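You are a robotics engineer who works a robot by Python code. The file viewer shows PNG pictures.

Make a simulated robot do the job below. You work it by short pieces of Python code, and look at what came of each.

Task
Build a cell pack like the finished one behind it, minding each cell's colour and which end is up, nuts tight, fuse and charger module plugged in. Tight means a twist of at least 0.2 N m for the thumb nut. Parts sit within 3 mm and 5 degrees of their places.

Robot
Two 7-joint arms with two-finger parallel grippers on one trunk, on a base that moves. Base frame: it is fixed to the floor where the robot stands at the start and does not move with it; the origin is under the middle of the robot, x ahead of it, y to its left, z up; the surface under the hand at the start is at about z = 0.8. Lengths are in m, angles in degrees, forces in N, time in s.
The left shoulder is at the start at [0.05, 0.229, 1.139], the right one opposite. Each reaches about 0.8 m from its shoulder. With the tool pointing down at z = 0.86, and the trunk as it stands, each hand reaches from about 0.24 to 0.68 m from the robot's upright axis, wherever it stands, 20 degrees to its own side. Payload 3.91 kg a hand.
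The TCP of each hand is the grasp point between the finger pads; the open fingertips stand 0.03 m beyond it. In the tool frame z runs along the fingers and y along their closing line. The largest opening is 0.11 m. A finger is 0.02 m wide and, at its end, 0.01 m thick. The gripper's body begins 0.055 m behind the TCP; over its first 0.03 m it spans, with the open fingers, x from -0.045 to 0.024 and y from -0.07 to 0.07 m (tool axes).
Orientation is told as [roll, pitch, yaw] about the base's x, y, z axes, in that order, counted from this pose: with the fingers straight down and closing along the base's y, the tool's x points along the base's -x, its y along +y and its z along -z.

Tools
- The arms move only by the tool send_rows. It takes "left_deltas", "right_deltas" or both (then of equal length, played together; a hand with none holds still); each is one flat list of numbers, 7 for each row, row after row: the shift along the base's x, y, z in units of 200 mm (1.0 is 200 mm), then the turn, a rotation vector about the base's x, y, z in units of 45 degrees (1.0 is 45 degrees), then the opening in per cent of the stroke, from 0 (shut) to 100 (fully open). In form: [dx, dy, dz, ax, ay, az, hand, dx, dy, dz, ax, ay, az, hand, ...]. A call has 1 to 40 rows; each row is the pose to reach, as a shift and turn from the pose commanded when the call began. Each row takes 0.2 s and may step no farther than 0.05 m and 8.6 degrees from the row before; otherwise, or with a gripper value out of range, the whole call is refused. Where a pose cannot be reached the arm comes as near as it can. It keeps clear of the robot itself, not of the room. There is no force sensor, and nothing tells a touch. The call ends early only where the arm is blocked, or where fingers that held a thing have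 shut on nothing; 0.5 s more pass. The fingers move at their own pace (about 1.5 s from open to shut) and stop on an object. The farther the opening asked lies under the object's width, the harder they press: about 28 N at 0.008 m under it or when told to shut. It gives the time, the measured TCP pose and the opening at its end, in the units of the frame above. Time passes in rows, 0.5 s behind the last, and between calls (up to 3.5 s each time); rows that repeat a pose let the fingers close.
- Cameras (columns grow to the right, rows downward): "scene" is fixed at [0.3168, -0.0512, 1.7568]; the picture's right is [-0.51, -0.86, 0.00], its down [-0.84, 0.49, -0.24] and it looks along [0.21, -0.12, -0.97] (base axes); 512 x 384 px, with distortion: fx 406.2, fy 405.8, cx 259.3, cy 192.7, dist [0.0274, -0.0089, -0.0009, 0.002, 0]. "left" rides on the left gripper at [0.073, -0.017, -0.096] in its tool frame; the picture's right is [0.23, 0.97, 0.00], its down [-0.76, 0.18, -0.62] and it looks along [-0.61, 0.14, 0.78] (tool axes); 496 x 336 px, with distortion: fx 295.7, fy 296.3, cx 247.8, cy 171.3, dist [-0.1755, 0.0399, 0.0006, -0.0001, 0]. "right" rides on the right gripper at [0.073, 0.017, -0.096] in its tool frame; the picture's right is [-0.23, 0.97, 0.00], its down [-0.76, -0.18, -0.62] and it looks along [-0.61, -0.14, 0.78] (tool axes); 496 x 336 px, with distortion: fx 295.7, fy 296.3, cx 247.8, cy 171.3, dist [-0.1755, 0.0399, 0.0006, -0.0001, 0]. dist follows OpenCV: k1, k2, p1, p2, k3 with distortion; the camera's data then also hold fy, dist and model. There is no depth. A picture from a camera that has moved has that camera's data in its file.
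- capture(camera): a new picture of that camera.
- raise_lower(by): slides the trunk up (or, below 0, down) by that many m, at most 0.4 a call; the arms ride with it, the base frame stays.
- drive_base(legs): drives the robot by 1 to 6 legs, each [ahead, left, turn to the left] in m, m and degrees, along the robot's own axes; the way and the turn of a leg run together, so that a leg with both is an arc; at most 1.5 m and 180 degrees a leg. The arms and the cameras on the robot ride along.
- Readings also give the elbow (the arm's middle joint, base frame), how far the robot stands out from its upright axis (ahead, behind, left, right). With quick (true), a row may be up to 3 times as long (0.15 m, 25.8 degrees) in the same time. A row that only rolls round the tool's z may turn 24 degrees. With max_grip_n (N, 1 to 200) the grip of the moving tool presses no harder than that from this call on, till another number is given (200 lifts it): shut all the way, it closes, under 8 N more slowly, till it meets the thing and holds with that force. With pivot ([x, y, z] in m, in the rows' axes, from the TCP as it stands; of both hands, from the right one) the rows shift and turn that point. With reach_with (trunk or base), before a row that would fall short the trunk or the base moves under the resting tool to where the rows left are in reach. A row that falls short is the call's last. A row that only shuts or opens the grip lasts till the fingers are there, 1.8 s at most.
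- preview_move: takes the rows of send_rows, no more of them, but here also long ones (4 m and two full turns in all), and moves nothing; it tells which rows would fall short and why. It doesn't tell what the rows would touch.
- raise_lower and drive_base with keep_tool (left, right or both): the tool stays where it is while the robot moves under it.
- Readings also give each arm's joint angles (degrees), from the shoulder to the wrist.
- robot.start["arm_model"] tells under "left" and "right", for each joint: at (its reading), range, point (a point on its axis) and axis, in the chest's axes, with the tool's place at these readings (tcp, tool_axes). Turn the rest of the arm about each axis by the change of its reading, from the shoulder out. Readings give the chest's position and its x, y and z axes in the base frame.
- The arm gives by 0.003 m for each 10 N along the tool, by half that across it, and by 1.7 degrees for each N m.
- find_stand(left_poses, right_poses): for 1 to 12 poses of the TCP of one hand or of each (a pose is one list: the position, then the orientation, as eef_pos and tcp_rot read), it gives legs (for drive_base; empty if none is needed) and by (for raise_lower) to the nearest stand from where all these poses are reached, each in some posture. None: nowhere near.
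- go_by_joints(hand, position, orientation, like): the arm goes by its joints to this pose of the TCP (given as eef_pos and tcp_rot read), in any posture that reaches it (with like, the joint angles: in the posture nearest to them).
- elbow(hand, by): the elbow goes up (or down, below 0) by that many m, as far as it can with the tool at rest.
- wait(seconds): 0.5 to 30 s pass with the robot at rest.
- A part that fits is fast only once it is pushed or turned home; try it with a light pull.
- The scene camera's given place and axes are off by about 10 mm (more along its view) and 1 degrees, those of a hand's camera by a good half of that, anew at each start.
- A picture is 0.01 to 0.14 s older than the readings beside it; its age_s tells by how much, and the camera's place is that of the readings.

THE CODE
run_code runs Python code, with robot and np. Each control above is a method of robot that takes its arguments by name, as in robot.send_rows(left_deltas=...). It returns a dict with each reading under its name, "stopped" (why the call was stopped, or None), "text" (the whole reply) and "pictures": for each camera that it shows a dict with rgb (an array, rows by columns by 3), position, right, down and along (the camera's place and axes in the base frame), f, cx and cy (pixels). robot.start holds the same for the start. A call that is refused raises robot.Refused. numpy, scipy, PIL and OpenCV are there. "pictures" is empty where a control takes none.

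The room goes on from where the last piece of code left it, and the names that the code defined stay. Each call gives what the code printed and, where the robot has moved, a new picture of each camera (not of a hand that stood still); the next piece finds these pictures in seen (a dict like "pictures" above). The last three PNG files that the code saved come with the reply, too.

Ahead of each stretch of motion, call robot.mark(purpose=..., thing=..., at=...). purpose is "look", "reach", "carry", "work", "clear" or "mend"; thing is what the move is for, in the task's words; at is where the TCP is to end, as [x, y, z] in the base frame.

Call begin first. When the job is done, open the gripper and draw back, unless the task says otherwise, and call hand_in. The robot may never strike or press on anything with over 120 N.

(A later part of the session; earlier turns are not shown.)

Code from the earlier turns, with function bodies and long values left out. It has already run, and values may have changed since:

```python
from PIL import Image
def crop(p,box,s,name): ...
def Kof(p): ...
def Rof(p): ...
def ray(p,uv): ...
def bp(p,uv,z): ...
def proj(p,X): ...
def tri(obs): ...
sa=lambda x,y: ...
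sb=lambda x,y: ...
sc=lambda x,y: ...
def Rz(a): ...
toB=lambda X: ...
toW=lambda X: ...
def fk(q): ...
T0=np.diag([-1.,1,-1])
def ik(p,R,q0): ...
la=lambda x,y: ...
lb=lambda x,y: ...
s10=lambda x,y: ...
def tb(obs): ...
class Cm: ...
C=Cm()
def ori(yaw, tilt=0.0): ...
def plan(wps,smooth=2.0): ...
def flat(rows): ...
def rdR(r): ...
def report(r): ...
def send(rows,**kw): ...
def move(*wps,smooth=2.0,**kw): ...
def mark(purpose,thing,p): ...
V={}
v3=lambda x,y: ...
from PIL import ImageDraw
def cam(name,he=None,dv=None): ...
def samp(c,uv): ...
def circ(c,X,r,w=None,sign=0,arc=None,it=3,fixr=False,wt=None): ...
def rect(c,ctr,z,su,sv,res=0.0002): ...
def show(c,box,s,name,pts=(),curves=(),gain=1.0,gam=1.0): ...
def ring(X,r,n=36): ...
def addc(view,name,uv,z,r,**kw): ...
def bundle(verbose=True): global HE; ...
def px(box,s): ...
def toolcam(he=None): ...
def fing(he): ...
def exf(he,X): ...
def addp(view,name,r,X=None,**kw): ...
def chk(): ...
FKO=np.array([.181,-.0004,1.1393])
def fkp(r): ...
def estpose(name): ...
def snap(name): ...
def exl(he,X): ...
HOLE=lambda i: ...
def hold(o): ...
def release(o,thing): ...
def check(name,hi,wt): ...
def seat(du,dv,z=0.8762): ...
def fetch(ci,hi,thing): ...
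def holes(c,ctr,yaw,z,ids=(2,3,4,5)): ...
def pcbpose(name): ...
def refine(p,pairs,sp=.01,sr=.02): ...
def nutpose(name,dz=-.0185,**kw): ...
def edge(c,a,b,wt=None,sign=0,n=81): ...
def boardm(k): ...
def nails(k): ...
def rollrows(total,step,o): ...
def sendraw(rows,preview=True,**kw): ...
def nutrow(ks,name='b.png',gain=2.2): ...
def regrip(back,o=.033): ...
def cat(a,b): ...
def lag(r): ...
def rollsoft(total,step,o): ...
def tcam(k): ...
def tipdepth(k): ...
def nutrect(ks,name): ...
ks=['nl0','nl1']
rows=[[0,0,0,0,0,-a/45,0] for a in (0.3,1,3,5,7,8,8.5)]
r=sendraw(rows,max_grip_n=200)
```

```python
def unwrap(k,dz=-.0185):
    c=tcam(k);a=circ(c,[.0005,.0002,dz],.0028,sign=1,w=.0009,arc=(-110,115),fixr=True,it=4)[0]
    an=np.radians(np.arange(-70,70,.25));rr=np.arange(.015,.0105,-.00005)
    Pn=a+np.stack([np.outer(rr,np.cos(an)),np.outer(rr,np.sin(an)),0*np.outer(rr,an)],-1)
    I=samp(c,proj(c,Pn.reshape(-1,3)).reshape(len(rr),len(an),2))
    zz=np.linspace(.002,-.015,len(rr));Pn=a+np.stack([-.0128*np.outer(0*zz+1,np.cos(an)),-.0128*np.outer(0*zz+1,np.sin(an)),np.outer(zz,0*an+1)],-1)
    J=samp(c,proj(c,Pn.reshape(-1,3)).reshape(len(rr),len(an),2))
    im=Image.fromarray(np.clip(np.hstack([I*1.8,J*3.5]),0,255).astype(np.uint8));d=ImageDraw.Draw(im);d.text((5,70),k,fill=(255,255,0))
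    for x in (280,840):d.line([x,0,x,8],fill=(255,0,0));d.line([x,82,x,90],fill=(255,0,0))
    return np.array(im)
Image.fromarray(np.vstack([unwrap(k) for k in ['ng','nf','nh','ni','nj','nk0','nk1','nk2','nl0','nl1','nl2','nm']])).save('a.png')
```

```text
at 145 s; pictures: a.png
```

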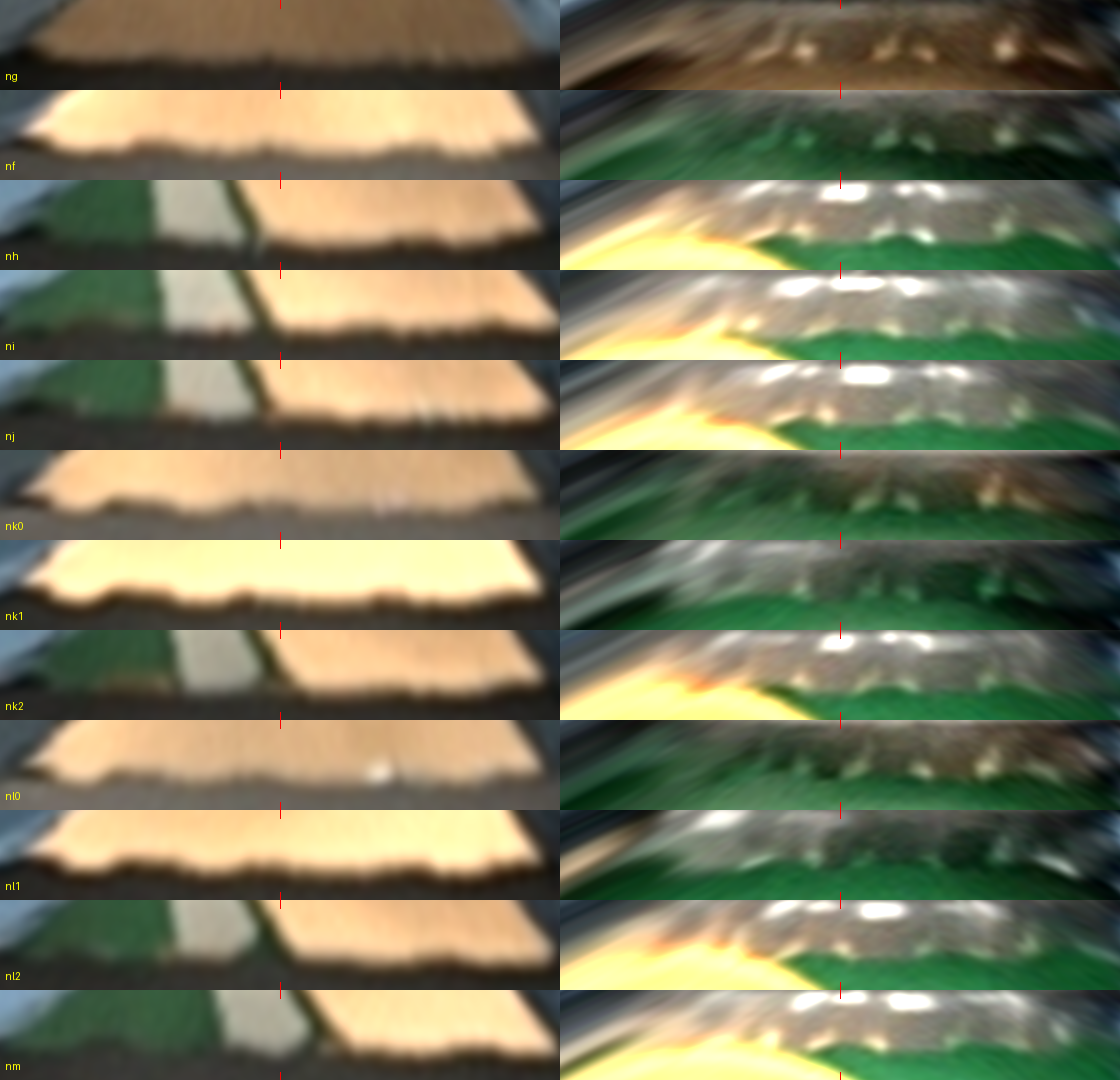

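```python
r=sendraw(cat(regrip(81-C.yaw),rollsoft(-34,7,0)),preview=False);snap('nn');print('lag',lag(r),C.yaw);tipdepth('nn')
Image.fromarray(np.vstack([unwrap(k) for k in ['nl0','nl1','nl2','nm','nn']])).save('a.png')
```

```text
t 149.8 cmd [0.4943 0.2238 0.909 ] err mm [ 1.6 -0.5  0.2] deg [-0.1  0.1  0.3] open 0.0247 q [109.6, 61.3, -120.9, 135.7, -93.1, 73.8, -60.6] stopped None
nn est-cmd [ 0.8 -0.2  0.6] [-0.11  0.02  0.13] fk [ 1.  -0.3  1.6] cam [-0.2  0.1 -0.1]
lag 0.19508959619264912 47.0
nn hole [-0.61  0.08] outer [-1.2   0.08] tip [-0.77  0.09] 1.58 tip above top mm -0.25 open 0.0247
at 150 s; pictures: scene, left, a.png
```

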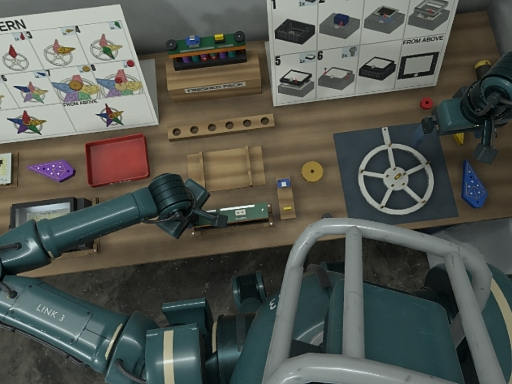

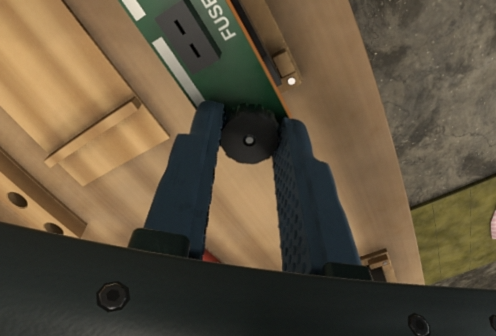

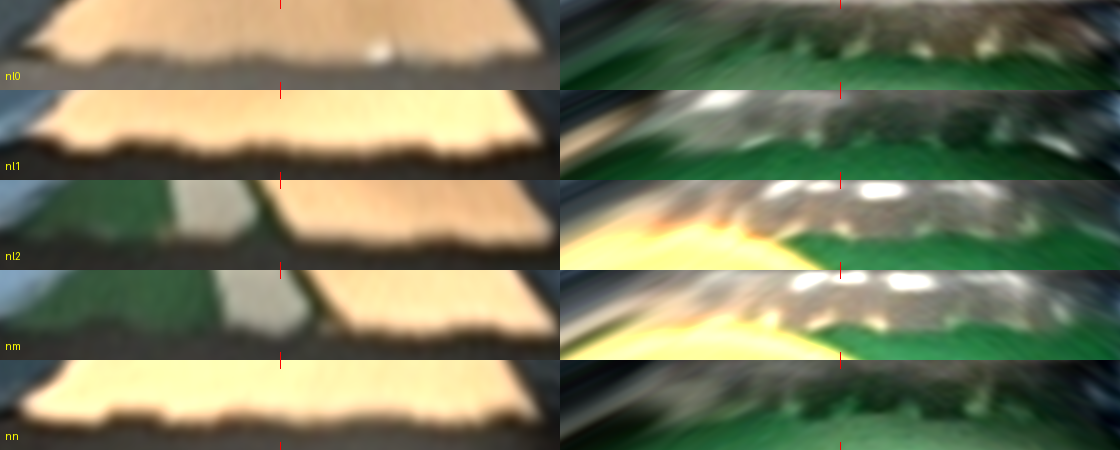

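```python
rows=[[0,0,0,0,0,-a/45,0] for a in (2,5,8,9.5,10)]
r=sendraw(rows,preview=False);snap('no');print('lag',lag(r),C.yaw);tipdepth('no')
Image.fromarray(np.vstack([unwrap(k) for k in ['nl0','nl1','nn','no']])).save('a.png')
```

```text
t 151.0 cmd [0.4943 0.2238 0.909 ] err mm [ 1.7 -0.8 -0.1] deg [-0.1 -0.3  0.8] open 0.0247 q [109.2, 61.5, -120.6, 135.8, -93.5, 73.9, -69.8] stopped None
no est-cmd [ 1.4 -0.7  0.6] [-0.15 -0.24  0.79] fk [ 1. -0.  1.] cam [ 1.6 -1.4  1. ]
lag 0.8120961194502556 37.0
no hole [-0.19  0.18] outer [-0.86 -0.05] tip [-0.3   0.12] 1.58 tip above top mm -0.19 open 0.0247
at 151 s; pictures: scene, left, a.png
```

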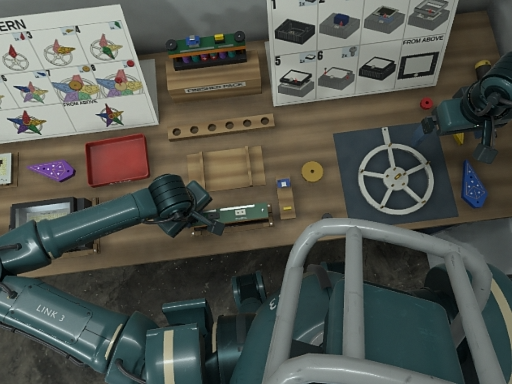

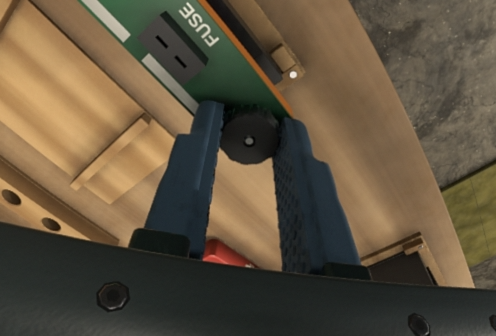

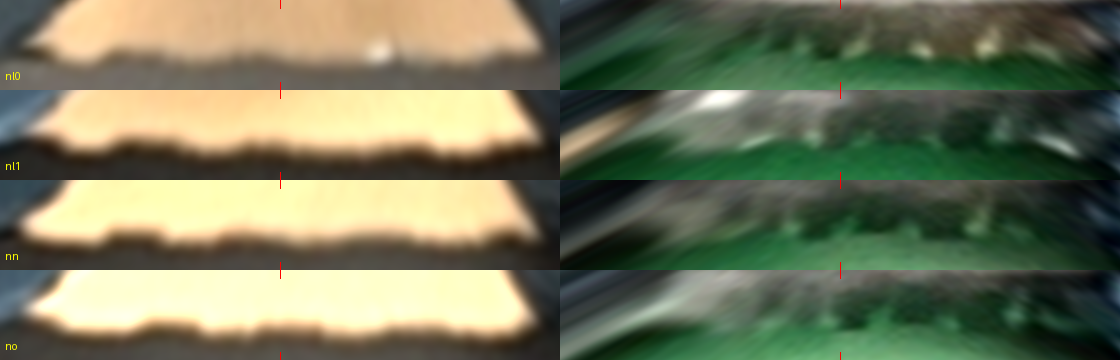

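```python
N1=np.array([.4655,-.083])
rows=[hold(.036)];C.o=.036
rows+=plan([dict(p=[*C.p[:2],.945],v=.018),dict(p=[.475,-.02,.94],R=ori(120),v=.04,o=.046),dict(p=[N1[0]-.001,N1[1],.88],R=ori(140),v=.03)])
pv=robot.preview_move(left_deltas=flat(rows))['text'];print(pv)
if 'every row' in pv:
    mark("reach","thumb nut",[*N1,.832]);send(rows)
    c=snap('ma');show(c,(0,0,496,300),3,'a.png',gain=1.3,gam=.9,curves=[ring([*N1,.814],.013)])
    a=circ(c,[*N1,.814],.0028,sign=1,w=.002);print(a,V['ma']['p'])
```

```text
every row is in reach
t 155.3 cmd [ 0.4645 -0.083   0.88  ] err mm [ 0.2 -0.6  1.1] deg [ 0.   0.  -0.2] open 0.0453 q [103.3, -6.0, -112.8, 106.9, -83.5, 63.4, 68.5] stopped None
ma est-cmd [-0.3 -0.5  0. ] [ 0.03 -0.07 -0.2 ] fk [-0.4 -0.4 -0.2] cam [-0.6 -0.5 -0.8]
(array([ 0.4649, -0.0834,  0.814 ]), np.float64(0.0027862687315582725), 0.0023110374617937163) [ 0.4642 -0.0835  0.88  ]
at 155 s; pictures: scene, left, a.png
```

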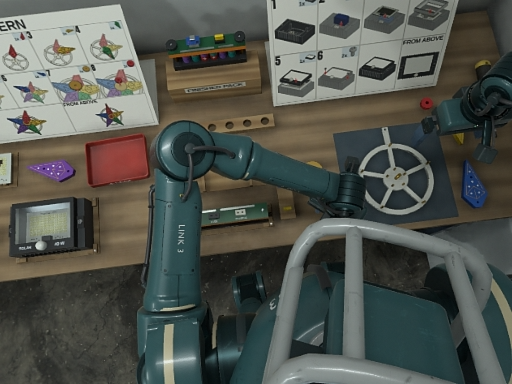

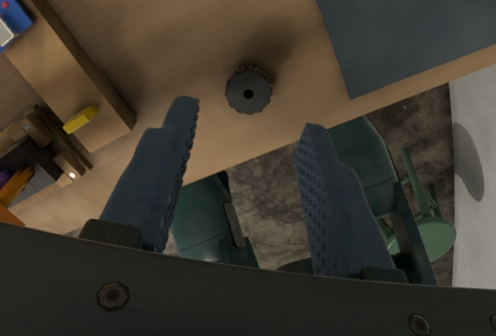

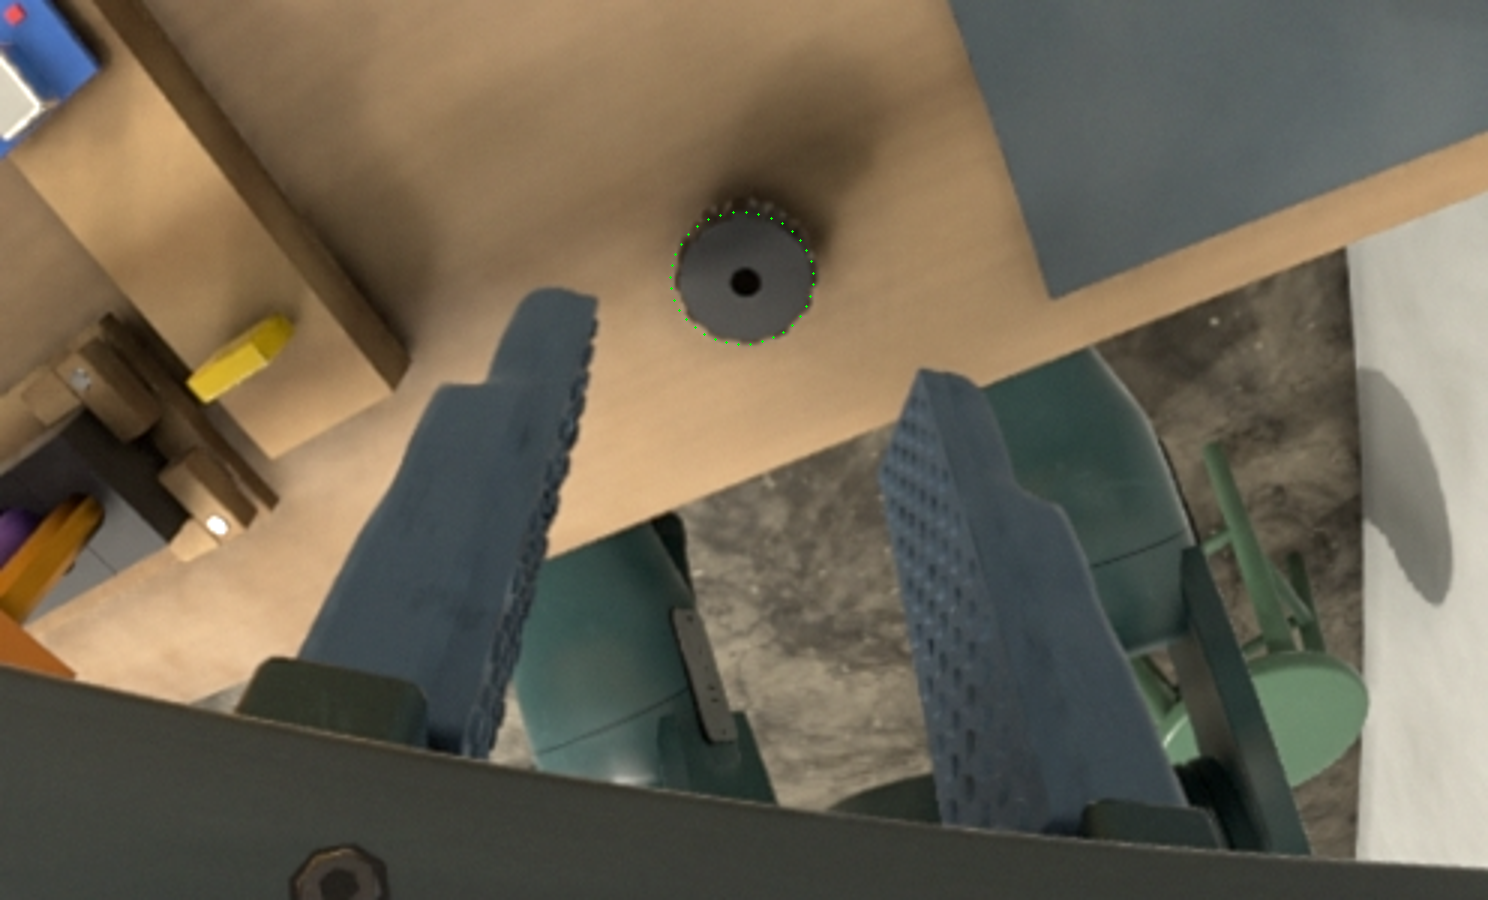

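```python
g=[C.p[0]+.0006,C.p[1],.832]
rows=plan([dict(p=g,v=.018)]);rows.append((rows[-1][0],rows[-1][1],0.0));r=send(rows,max_grip_n=28)
snap('mg');nutpose('mg');assert .022<r['left_opening']<.028
SR=np.array([.4937,.0670]);h=SR+[-.0004,.0006]
q,e=ik(np.r_[h,.912]-FKO,ori(180)@T0,np.array(r['left_joint angles']));print(q);Y0=round(180+152-q[6]);print(Y0)
rows=plan([dict(p=[*g[:2],.855],v=.02),dict(p=[.475,-.04,.945],R=ori(180),v=.035),dict(p=[*h,.956],R=ori(Y0),v=.03),dict(p=[*h,.94],v=.009)])
pv=robot.preview_move(left_deltas=flat(rows))['text'];print(pv)
if 'every row' in pv:
    mark("carry","thumb nut",[*h,.913]);send(rows);C.yaw=float(Y0)
    c=snap('mb');nutpose('mb');show(c,(170,40,330,190),7,'a.png',gain=1.5,gam=.8,curves=[ring([*SR,.879],.0028,12)])
    Image.fromarray(rect(c,SR,.879,.06,.06,.0001)).save('b.png')
```

```text
t 157.4 cmd [ 0.4651 -0.083   0.832 ] err mm [-0.9 -0.4  0.2] deg [ 0.   0.  -0.2] open 0.0248 q [98.2, -8.2, -118.2, 104.0, -88.8, 59.8, 69.7] stopped None
mg est-cmd [-0.4 -0.5  0.5] [ 0.09 -0.08 -0.2 ] fk [-0.  -0.2  0.2] cam [-0.3 -1.1  1.2]
mg nut in tool [  0.21   0.22 -18.5 ] r 2.83 world [ 0.4645 -0.0835  0.814 ]
[ 112.5651   22.8889 -119.6903  126.581   -84.2259   61.7108   96.771 ]
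235
every row is in reach
t 161.1 cmd [0.4933 0.0676 0.94  ] err mm [0.9 0.3 0.2] deg [0.1 0.1 0. ] open 0.0248 q [118.9, 22.6, -119.9, 126.8, -77.2, 60.8, 148.8] stopped None
mb est-cmd [ 0.6 -0.6  0. ] [0.03 0.1  0.02] fk [ 0.7 -0.6 -0.3] cam [ 0.3 -1.4  0.4]
mb nut in tool [  0.24   0.19 -18.5 ] r 2.9 world [0.4939 0.0667 0.9215]
at 161 s; pictures: scene, left, a.png, b.png
```

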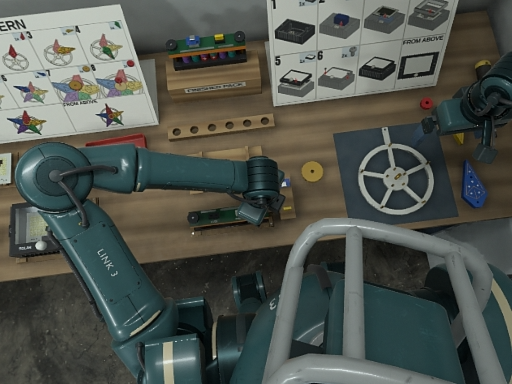

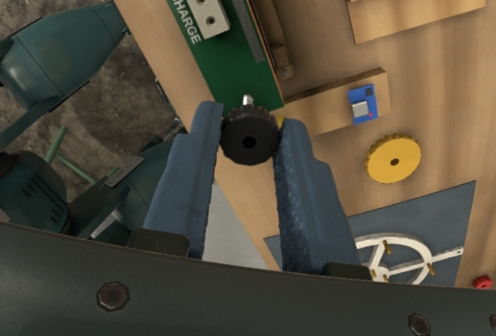

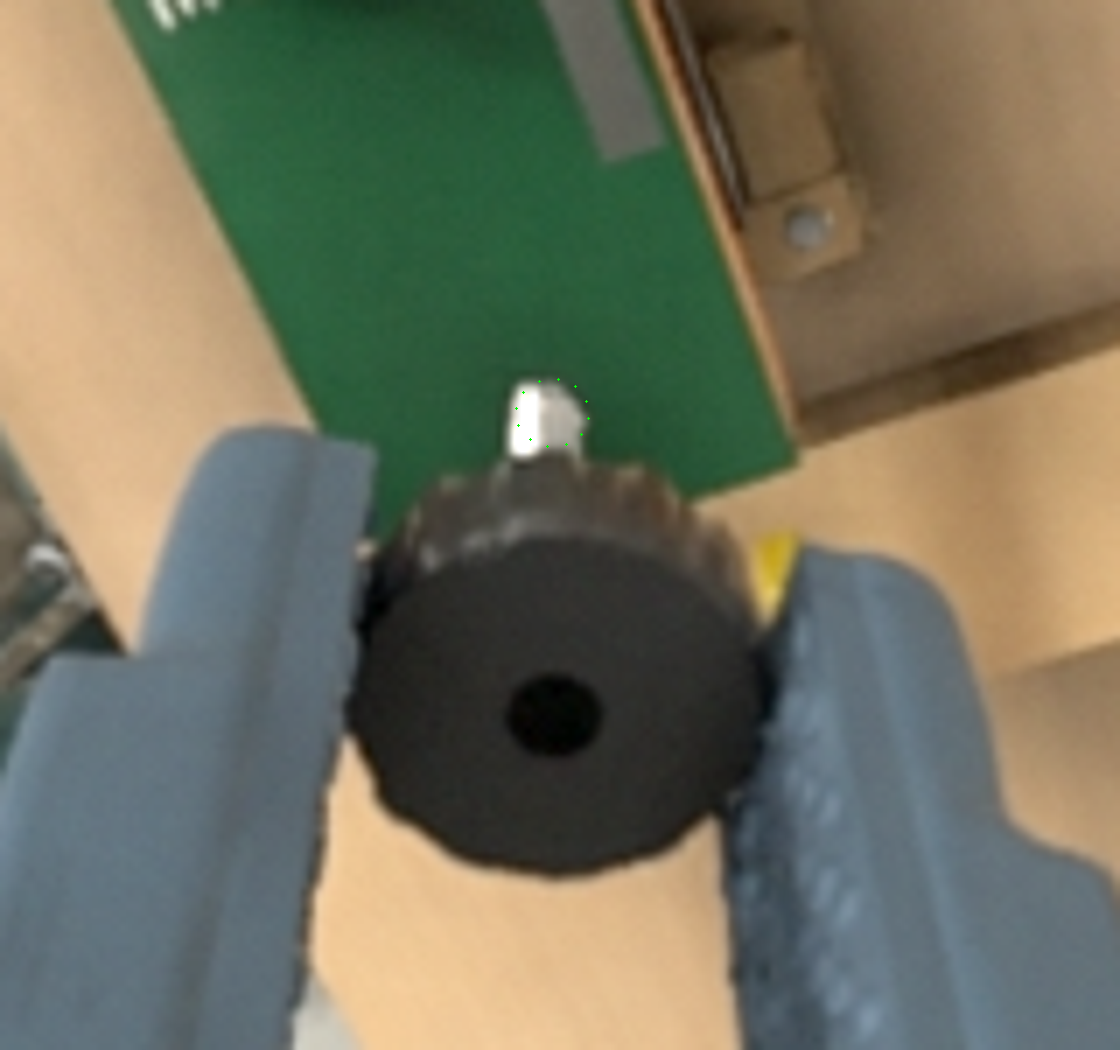

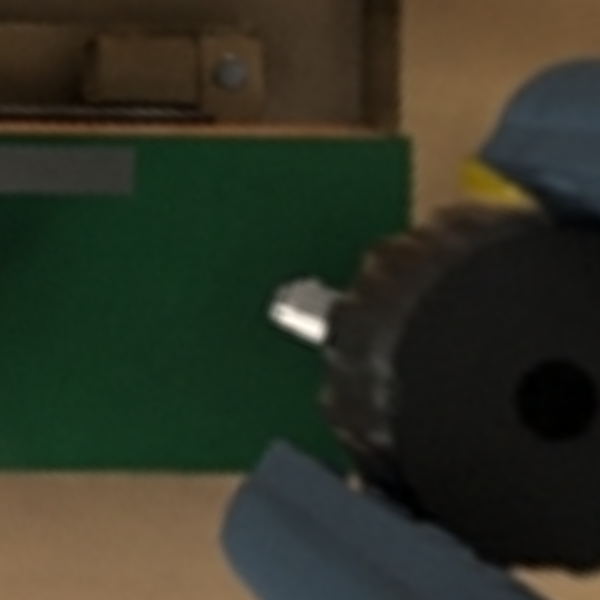

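```python
q=C.p[:2]+[-.0007,.0002]
r=move(dict(p=[*q,.925],v=.006),dict(p=[*q,.9092],v=.0035))
z=(fkp(r)[0][2]+r['left_eef_pos'][2])/2;print(z);snap('mc');nutpose('mc')
assert .9112<z<.9148
mark("work","thumb nut",C.p)
r=sendraw(rollrows(-300,19,0),max_grip_n=20);snap('md');tipdepth('md');print(lag(r))
nutrect(['nh','mc','md'],'a.png')
```

```text
t 163.2 cmd [0.4926 0.0678 0.9092] err mm [ 0.1 -0.4  2.2] deg [-0.   0.1 -0. ] open 0.0248 q [116.5, 20.6, -123.5, 126.5, -81.6, 57.3, 151.0] stopped None
0.9116416192962632
mc est-cmd [-0.  -0.8  2.7] [ 0.    0.16 -0.01] fk [ 0.4 -0.3  2.7] cam [-0.7 -1.9  3.3]
mc nut in tool [  0.45   0.17 -18.5 ] r 2.73 world [0.4924 0.0666 0.8934]
t 167.0 cmd [0.4926 0.0678 0.9092] err mm [ 0.6 -0.5  2.8] deg [-0.3 -0.   0.3] open 0.0251 q [107.7, 25.2, -115.2, 126.6, -87.0, 66.3, -147.6] stopped None
md est-cmd [ 0.5 -1.2  2.3] [-0.31 -0.02  0.16] fk [ 0.6 -1.2  2. ] cam [ 0.4 -1.9  2.3]
md hole [0.5  0.26] outer [-0.16  0.2 ] tip [-1.3  -0.14] 1.51 tip above top mm -2.88 open 0.0251
0.23105785773947043
at 167 s; pictures: scene, left, a.png
```

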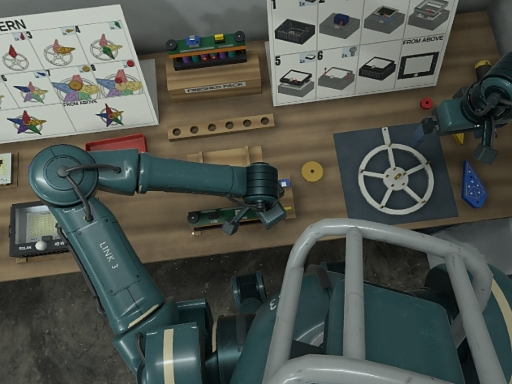

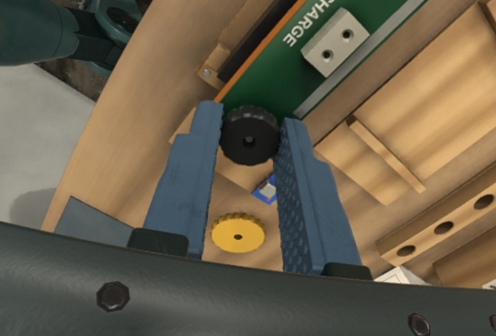

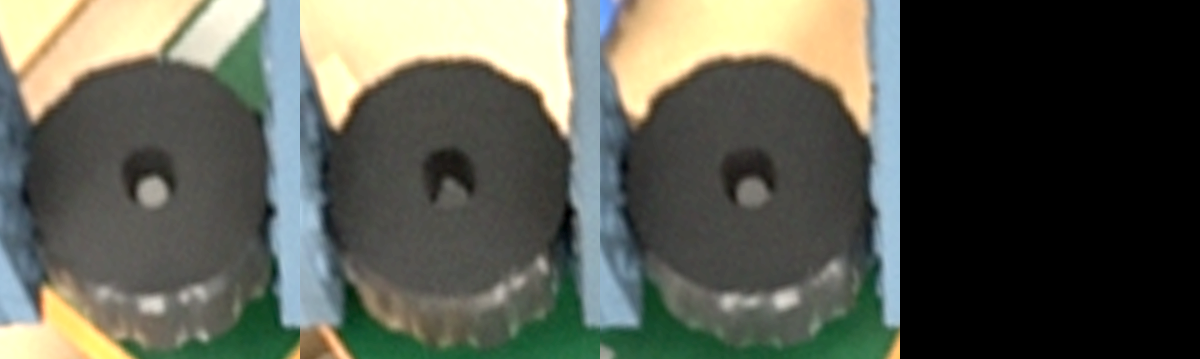

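```python
ks=['md']
for i in range(3):
    r=sendraw(cat(regrip(300),rollrows(-300,21,0)),preview=False);k='me%d'%i;snap(k);ks.append(k);tipdepth(k);print('lag',lag(r))
    if lag(r)>.55 or abs(r['left_joint angles'][6])>166:break
nutrect(ks,'a.png')
Image.fromarray(np.vstack([unwrap(k) for k in ['nh','nk2','nl2']+ks])).save('b.png')
```

```text
t 175.0 cmd [0.4926 0.0678 0.9092] err mm [-0.3  0.7 -0.1] deg [ 0.   0.2 -0.1] open 0.025 q [107.2, 25.0, -115.2, 126.4, -87.2, 66.8, -147.7] stopped None
me0 est-cmd [0.1 0.  0. ] [ 0.07  0.14 -0.07] fk [ 0.2 -0.4 -0.4] cam [ 0.2 -0.   0.8]
me0 hole [2.55 0.58] outer [2.1  0.64] tip [1.19 0.24] 1.57 tip above top mm -2.18 open 0.025
lag -0.06197853382982273
t 183.0 cmd [0.4926 0.0678 0.9092] err mm [ 1.   0.2 -0.4] deg [-0.1  0.3 -0.1] open 0.025 q [107.0, 25.2, -114.9, 126.4, -87.3, 67.0, -147.8] stopped None
me1 est-cmd [ 0.8 -0.8 -0.2] [-0.08  0.16 -0.09] fk [ 0.6 -0.6  0.1] cam [ 0.9 -1.9 -0.3]
me1 hole [1.75 0.55] outer [1.17 0.38] tip [0.68 0.26] 1.57 tip above top mm -1.71 open 0.025
lag -0.076454667091074
t 191.4 cmd [0.4926 0.0678 0.9092] err mm [-0.1  0.1  0.5] deg [-0.1  0.2  0.1] open 0.025 q [107.7, 25.1, -115.6, 126.5, -87.0, 66.3, -147.7] stopped None
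me2 est-cmd [ 0.3 -0.1  0.2] [-0.08  0.16  0.11] fk [0.6 0.3 0.2] cam [ 0.3 -0.8  0. ]
me2 hole [1.82 0.43] outer [1.16 0.23] tip [1.08 0.22] 1.64 tip above top mm -1.19 open 0.025
lag 0.1346383711171682
at 191 s; pictures: scene, a.png, b.png
```

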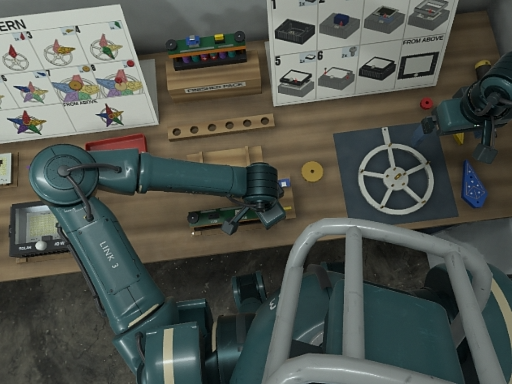

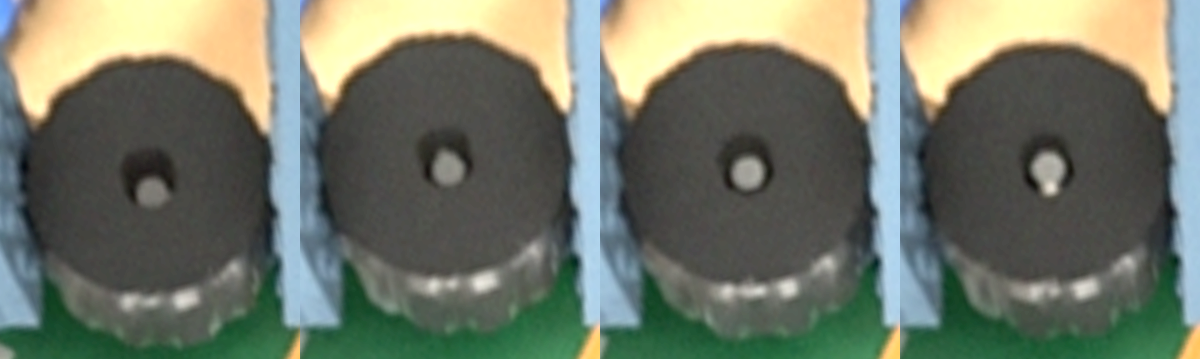

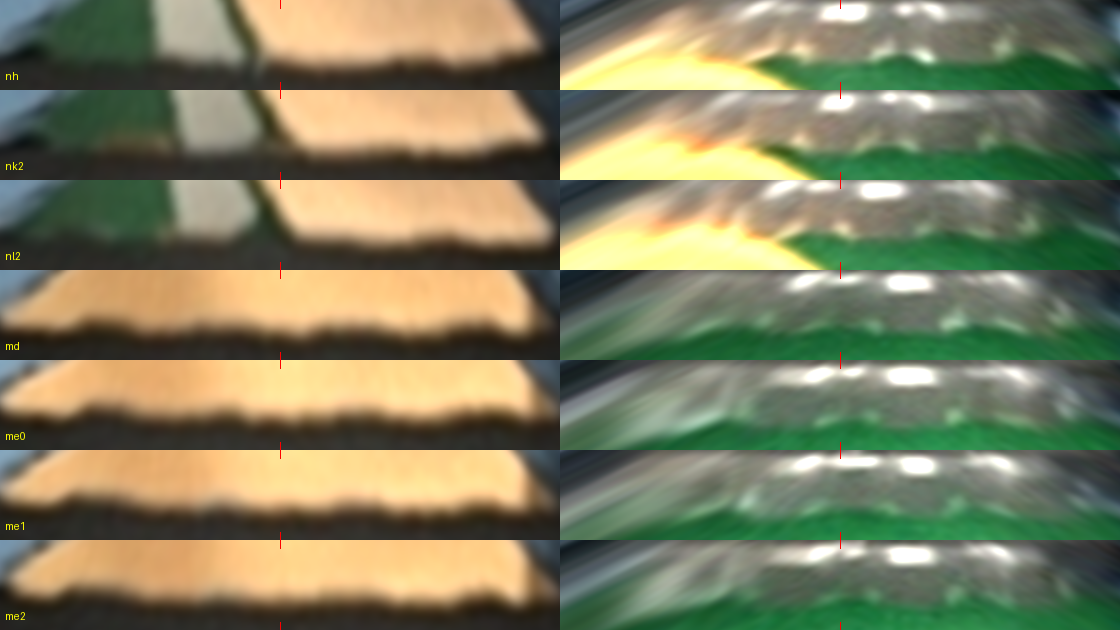

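```python
r=sendraw(cat(regrip(289),rollsoft(-262,18,0)),preview=False,max_grip_n=200);snap('mf');tipdepth('mf');print('lag',lag(r),C.yaw)
nutrect(['me2','mf','no'],'a.png')
Image.fromarray(np.vstack([unwrap(k) for k in ['nk2','nl0','no','mf']])).save('b.png')
```

```text
t 199.5 cmd [0.4926 0.0678 0.9092] err mm [-0.6 -0.1  1. ] deg [0.  0.  0.5] open 0.0243 q [107.8, 25.0, -115.4, 126.7, -86.9, 66.4, -120.1] stopped None
mf est-cmd [-0.4 -0.7  1.1] [-0.08  0.04  0.5 ] fk [-0.6 -0.5  1.3] cam [ 0.1 -1.6  0.8]
mf hole [0.76 0.14] outer [ 0.05 -0.06] tip [0.62 0.06] 1.59 tip above top mm -0.21 open 0.0243
lag 0.487778238500157 -37.99999999999997
at 200 s; pictures: scene, left, a.png, b.png
```

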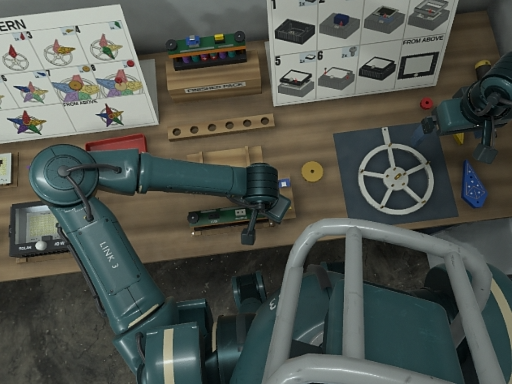

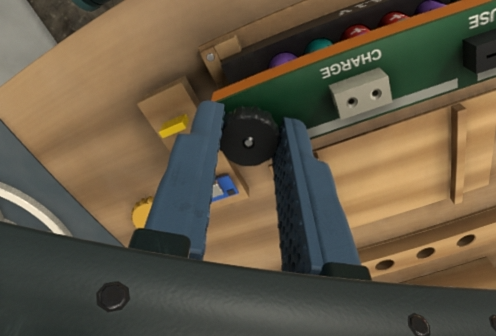

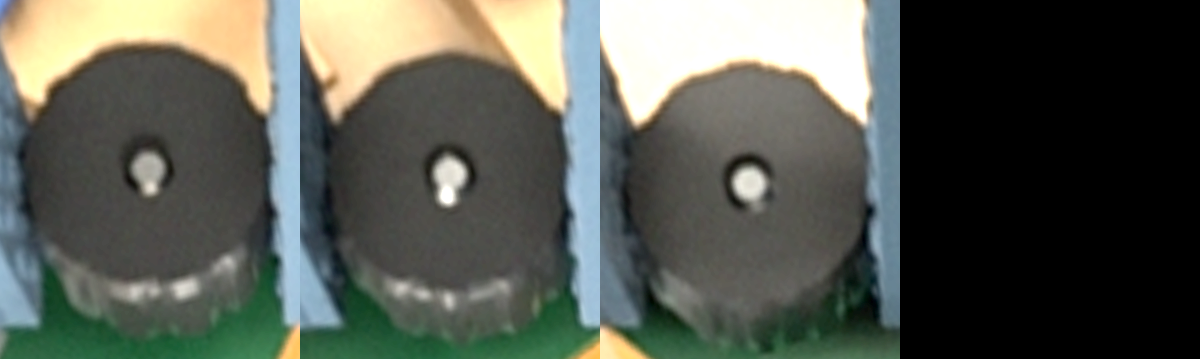

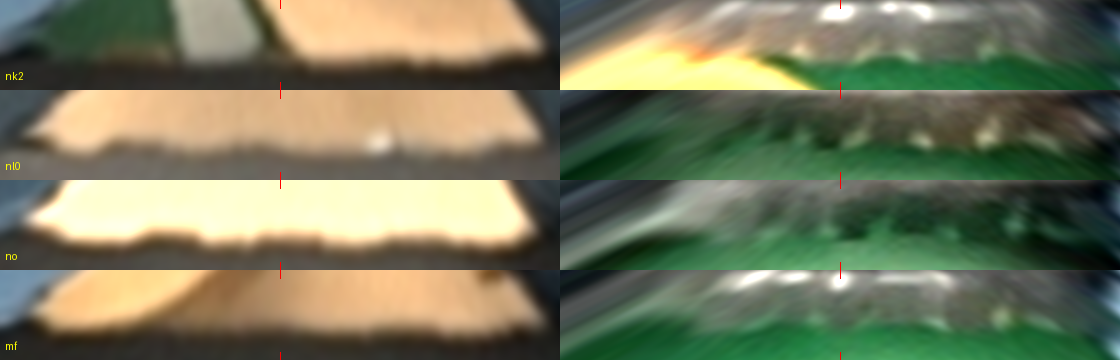

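```python
rows=[[0,0,0,0,0,-a/45,0] for a in (1.5,4,6,7)]
r=sendraw(rows,preview=False);snap('mh');print('lag',lag(r),C.yaw);tipdepth('mh')
Image.fromarray(np.vstack([unwrap(k) for k in ['nl0','no','mf','mh']])).save('a.png')
ims=[show(cam('mh'),(140,90,210,160),8,None),show(cam('ma'),(45,85,115,155),8,None,gain=1.3)]
Image.fromarray(np.hstack(ims)).save('b.png')
ims=[show(cam('mb'),(330,70,400,140),8,None),show(cam('na'),(145,185,215,255),8,None,gain=1.3)]
ims2=[show(cam('ma'),(0,0,70,70),8,None,gain=1.3),show(cam('me2'),(230,150,300,220),8,None,gain=1.3)]
Image.fromarray(np.vstack([np.hstack(ims),np.hstack(ims2)])).save('c.png')
```

```text
t 201.0 cmd [0.4926 0.0678 0.9092] err mm [-0.6 -0.1  1. ] deg [0.1 0.1 0.5] open 0.0243 q [107.5, 25.2, -115.1, 126.6, -87.0, 66.7, -127.2] stopped None
mh est-cmd [ 0.3 -0.3  1.4] [-0.02  0.09  0.48] fk [ 0.1 -0.4  1.5] cam [ 1.3 -0.3  1.6]
lag 0.517583598090029 -44.99999999999997
mh hole [0.7 0.1] outer [-0.05 -0.03] tip [0.58 0.04] 1.57 tip above top mm -0.18 open 0.0243
at 201 s; pictures: scene, left, a.png, b.png, c.png
```

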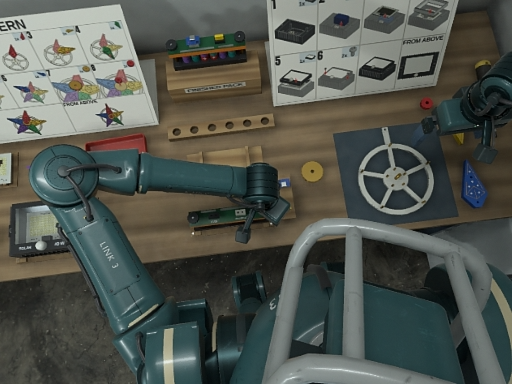

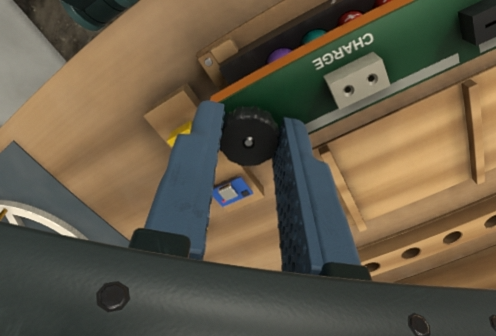

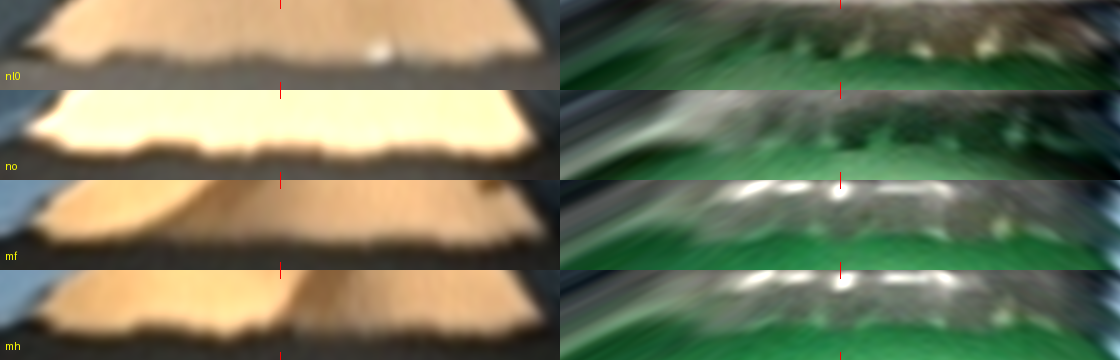

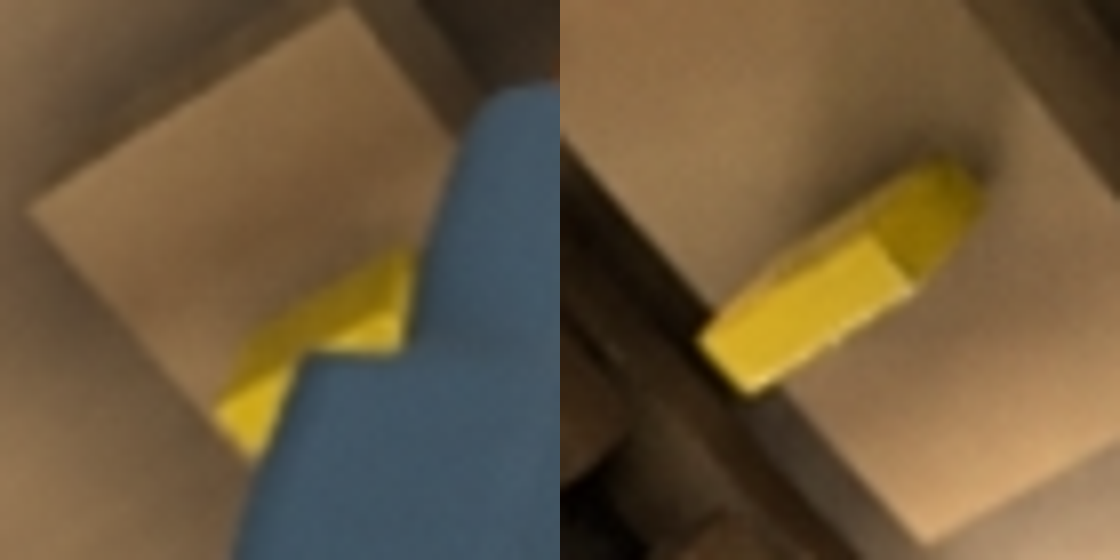

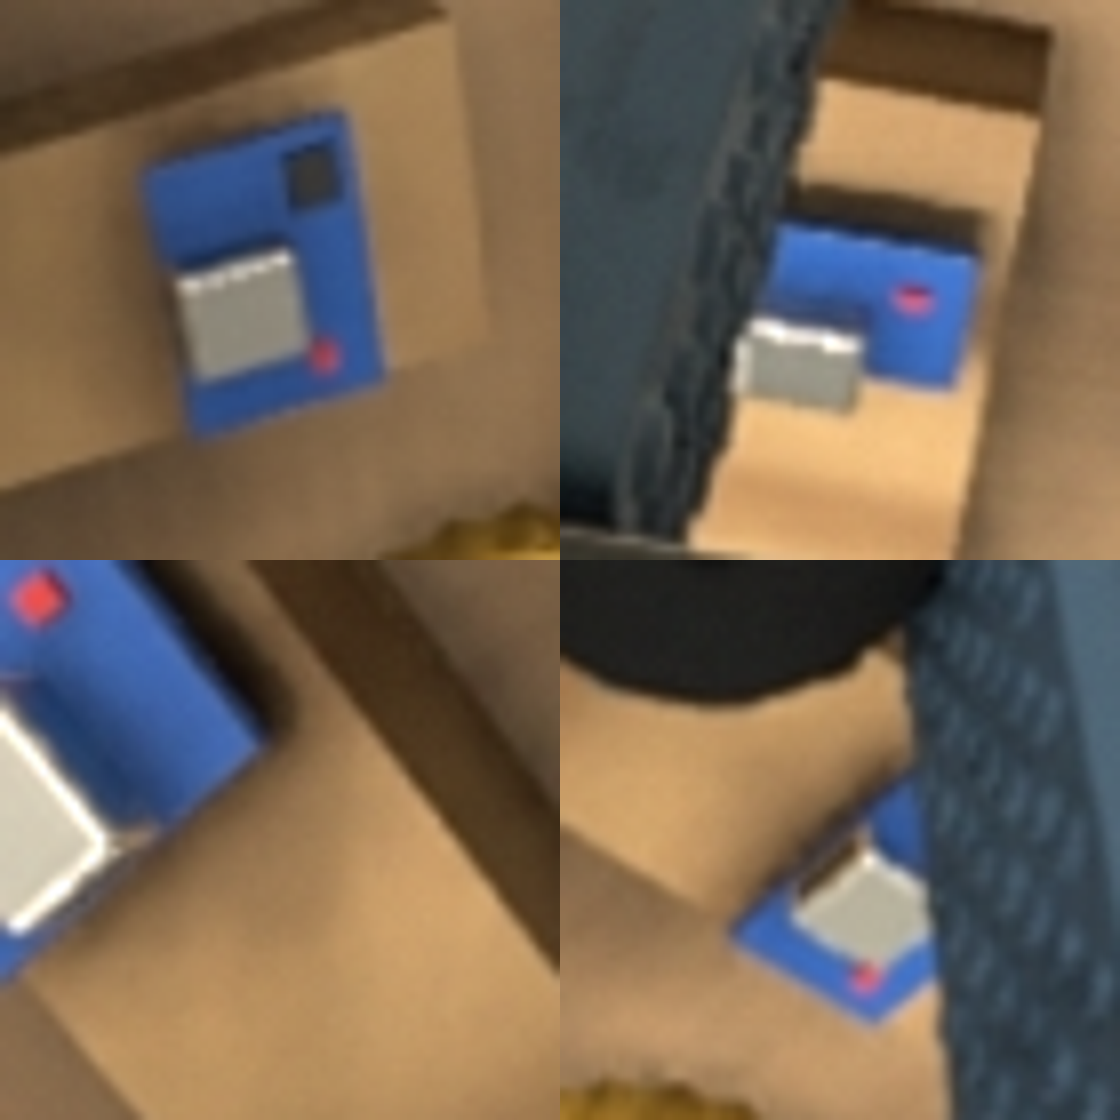

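```python
rows=[[0,0,0,0,0,-a/45,0] for a in (2,6,10,13,14.5,15)]
r=sendraw(rows,preview=False);snap('mi');print('lag',lag(r),C.yaw);tipdepth('mi')
Image.fromarray(np.vstack([unwrap(k) for k in ['nl0','no','mf','mh','mi']])).save('a.png')
ims=[show(cam('mf'),(140,90,210,160),8,None),show(cam('ma'),(45,85,115,155),8,None,gain=1.3)]
Image.fromarray(np.hstack(ims)).save('b.png')
```

```text
t 202.4 cmd [0.4926 0.0678 0.9092] err mm [-0.3 -0.2  1. ] deg [0.  0.1 0.6] open 0.0244 q [107.6, 25.0, -115.3, 126.5, -87.0, 66.6, -142.1] stopped None
mi est-cmd [ 0.4 -0.7  1. ] [0.01 0.1  0.62] fk [ 0.4 -0.4  0.9] cam [ 1.2 -1.6  1.1]
lag 0.5955761068184169 -59.99999999999997
mi hole [0.51 0.11] outer [-0.26 -0.08] tip [0.31 0.05] 1.6 tip above top mm -0.32 open 0.0244
at 202 s; pictures: scene, left, a.png, b.png
```

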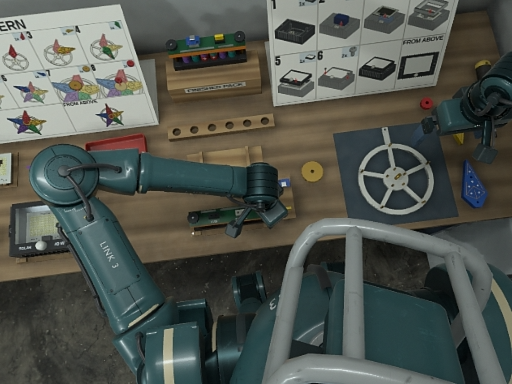

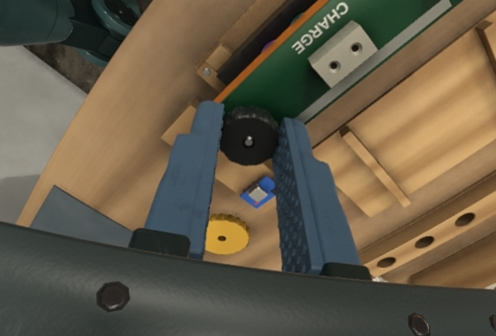

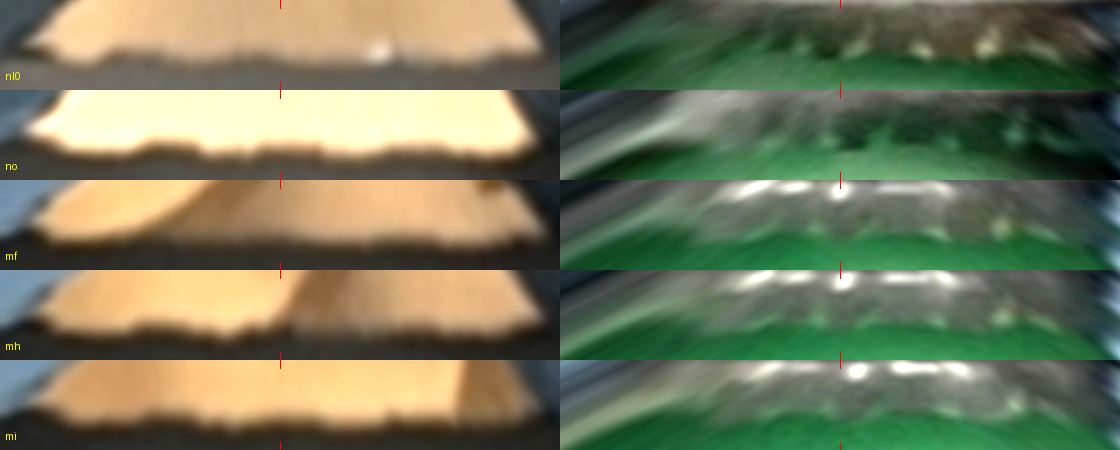

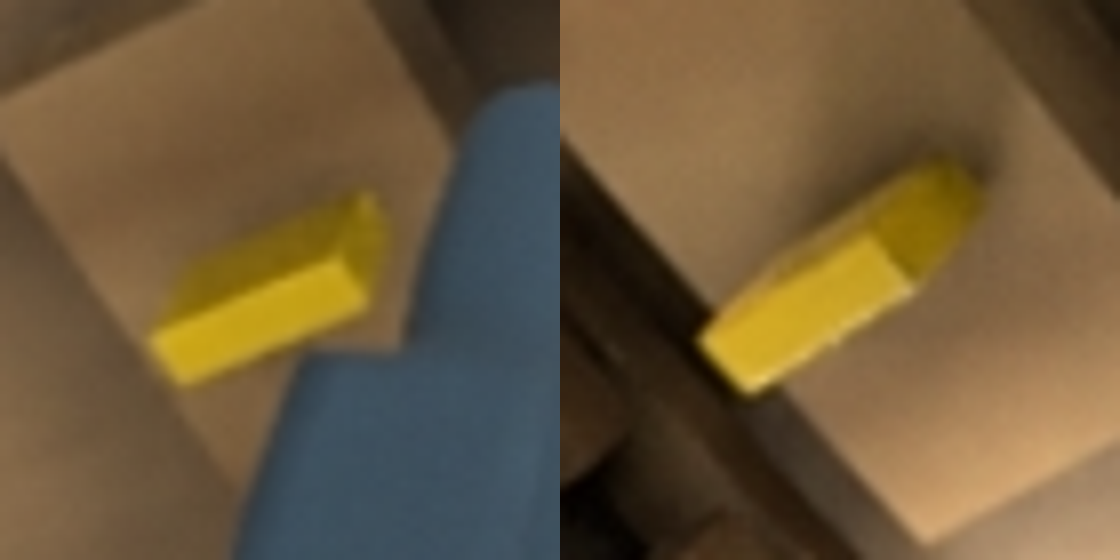

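```python
rows=[[0,0,0,0,0,-a/45,0] for a in (2,5,6.5,7)]
r=sendraw(rows,preview=False);snap('mj');print('lag',lag(r),C.yaw);tipdepth('mj')
Image.fromarray(np.vstack([unwrap(k) for k in ['no','mh','mi','mj']])).save('a.png')
A=px((140,90),8);B=px((45-70,85),8)
# fuse top corners: (near,right),(far,right),(near,left),(far,left)
FU=[]
for a,b in [((149,339),(915,289)),((183,389),(869,233)),((335,255),(744,397)),((369,301),(698,343))]:
    X,e=tri([(cam('mf'),A(*a)),(cam('ma'),B(*b))]);FU.append(X);print(X,e)
FU=np.array(FU);print(FU.mean(0))
print('stand corner',tri([(cam('mh'),A(28,210)),(cam('ma'),v3(396,391))]),tri([(cam('mh'),A(345,5)),(cam('ma'),B(925,543))]))
A=px((330,70),8);B=px((145-70,185),8);D=px((0,-70),8);E=px((230-70,150-70),8)
print('chg near-right',tri([(cam('mb'),A(198,440)),(cam('na'),B(955,391)),(cam('ma'),D(263,746)),(cam('me2'),E(728,940))]))
print('chg far-right',tri([(cam('mb'),A(388,381)),(cam('na'),B(978,259)),(cam('me2'),E(878,1026))]))
print('usb near-right',tri([(cam('mb'),A(200,384)),(cam('na'),B(855,413)),(cam('ma'),D(103,850))]))
for z in (.824,.826):print(bp(cam('mb'),[A(142,172),A(345,111),A(388,381),A(198,440)],z))
```

```text
t 203.3 cmd [0.4926 0.0678 0.9092] err mm [-0.2 -0.3  1. ] deg [0.1 0.2 0.9] open 0.0243 q [107.3, 25.1, -115.0, 126.5, -87.1, 66.9, -148.8] stopped None
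mj est-cmd [ 0.1 -0.5  1. ] [0.05 0.12 0.9 ] fk [ 0.2 -0.6  0.9] cam [ 0.5 -0.7  1.1]
lag 0.8825297186479256 -66.99999999999997
mj hole [0.32 0.09] outer [-0.42 -0.03] tip [0.15 0.05] 1.62 tip above top mm -0.27 open 0.0243
[ 0.4977 -0.0017  0.8282] [array([0.2, 0.2]), array([0.3, 0.2])]
[ 0.5029 -0.0018  0.8283] [array([-0., -0.]), array([-0., -0.])]
[0.4978 0.0169 0.8281] [array([0.3, 0.3]), array([0.5, 0.2])]
[0.5028 0.017  0.8277] [array([0.3, 0.3]), array([0.4, 0.2])]
[0.5003 0.0076 0.8281]
stand corner (array([ 0.4778, -0.0105,  0.8148]), [array([-0.6, -0.3]), array([-0.7, -0.4])]) (array([0.478 , 0.0256, 0.8153]), [array([-0.3, -0.2]), array([-0.3, -0.2])])
chg near-right (array([ 0.5545, -0.008 ,  0.8213]), [array([-0.5,  0.1]), array([-0. , -0.2]), array([-0.7, -0.5]), array([-0.1,  0.1])])
chg far-right (array([ 0.5745, -0.0079,  0.8214]), [array([-0.3, -0. ]), array([-0.2, -0.3]), array([-0.1,  0.4])])
usb near-right (array([0.5551, 0.0016, 0.8269]), [array([-0.2,  0.3]), array([-0.8,  0.2]), array([ 0.3, -1.1])])
[[ 0.5545  0.0239  0.824 ]
 [ 0.574   0.0235  0.824 ]
 [ 0.574  -0.0062  0.824 ]
 [ 0.5545 -0.0062  0.824 ]]
[[ 0.5542  0.0249  0.826 ]
 [ 0.5734  0.0246  0.826 ]
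 [ 0.5735 -0.0049  0.826 ]
 [ 0.5542 -0.0049  0.826 ]]
at 203 s; pictures: scene, left, a.png
```

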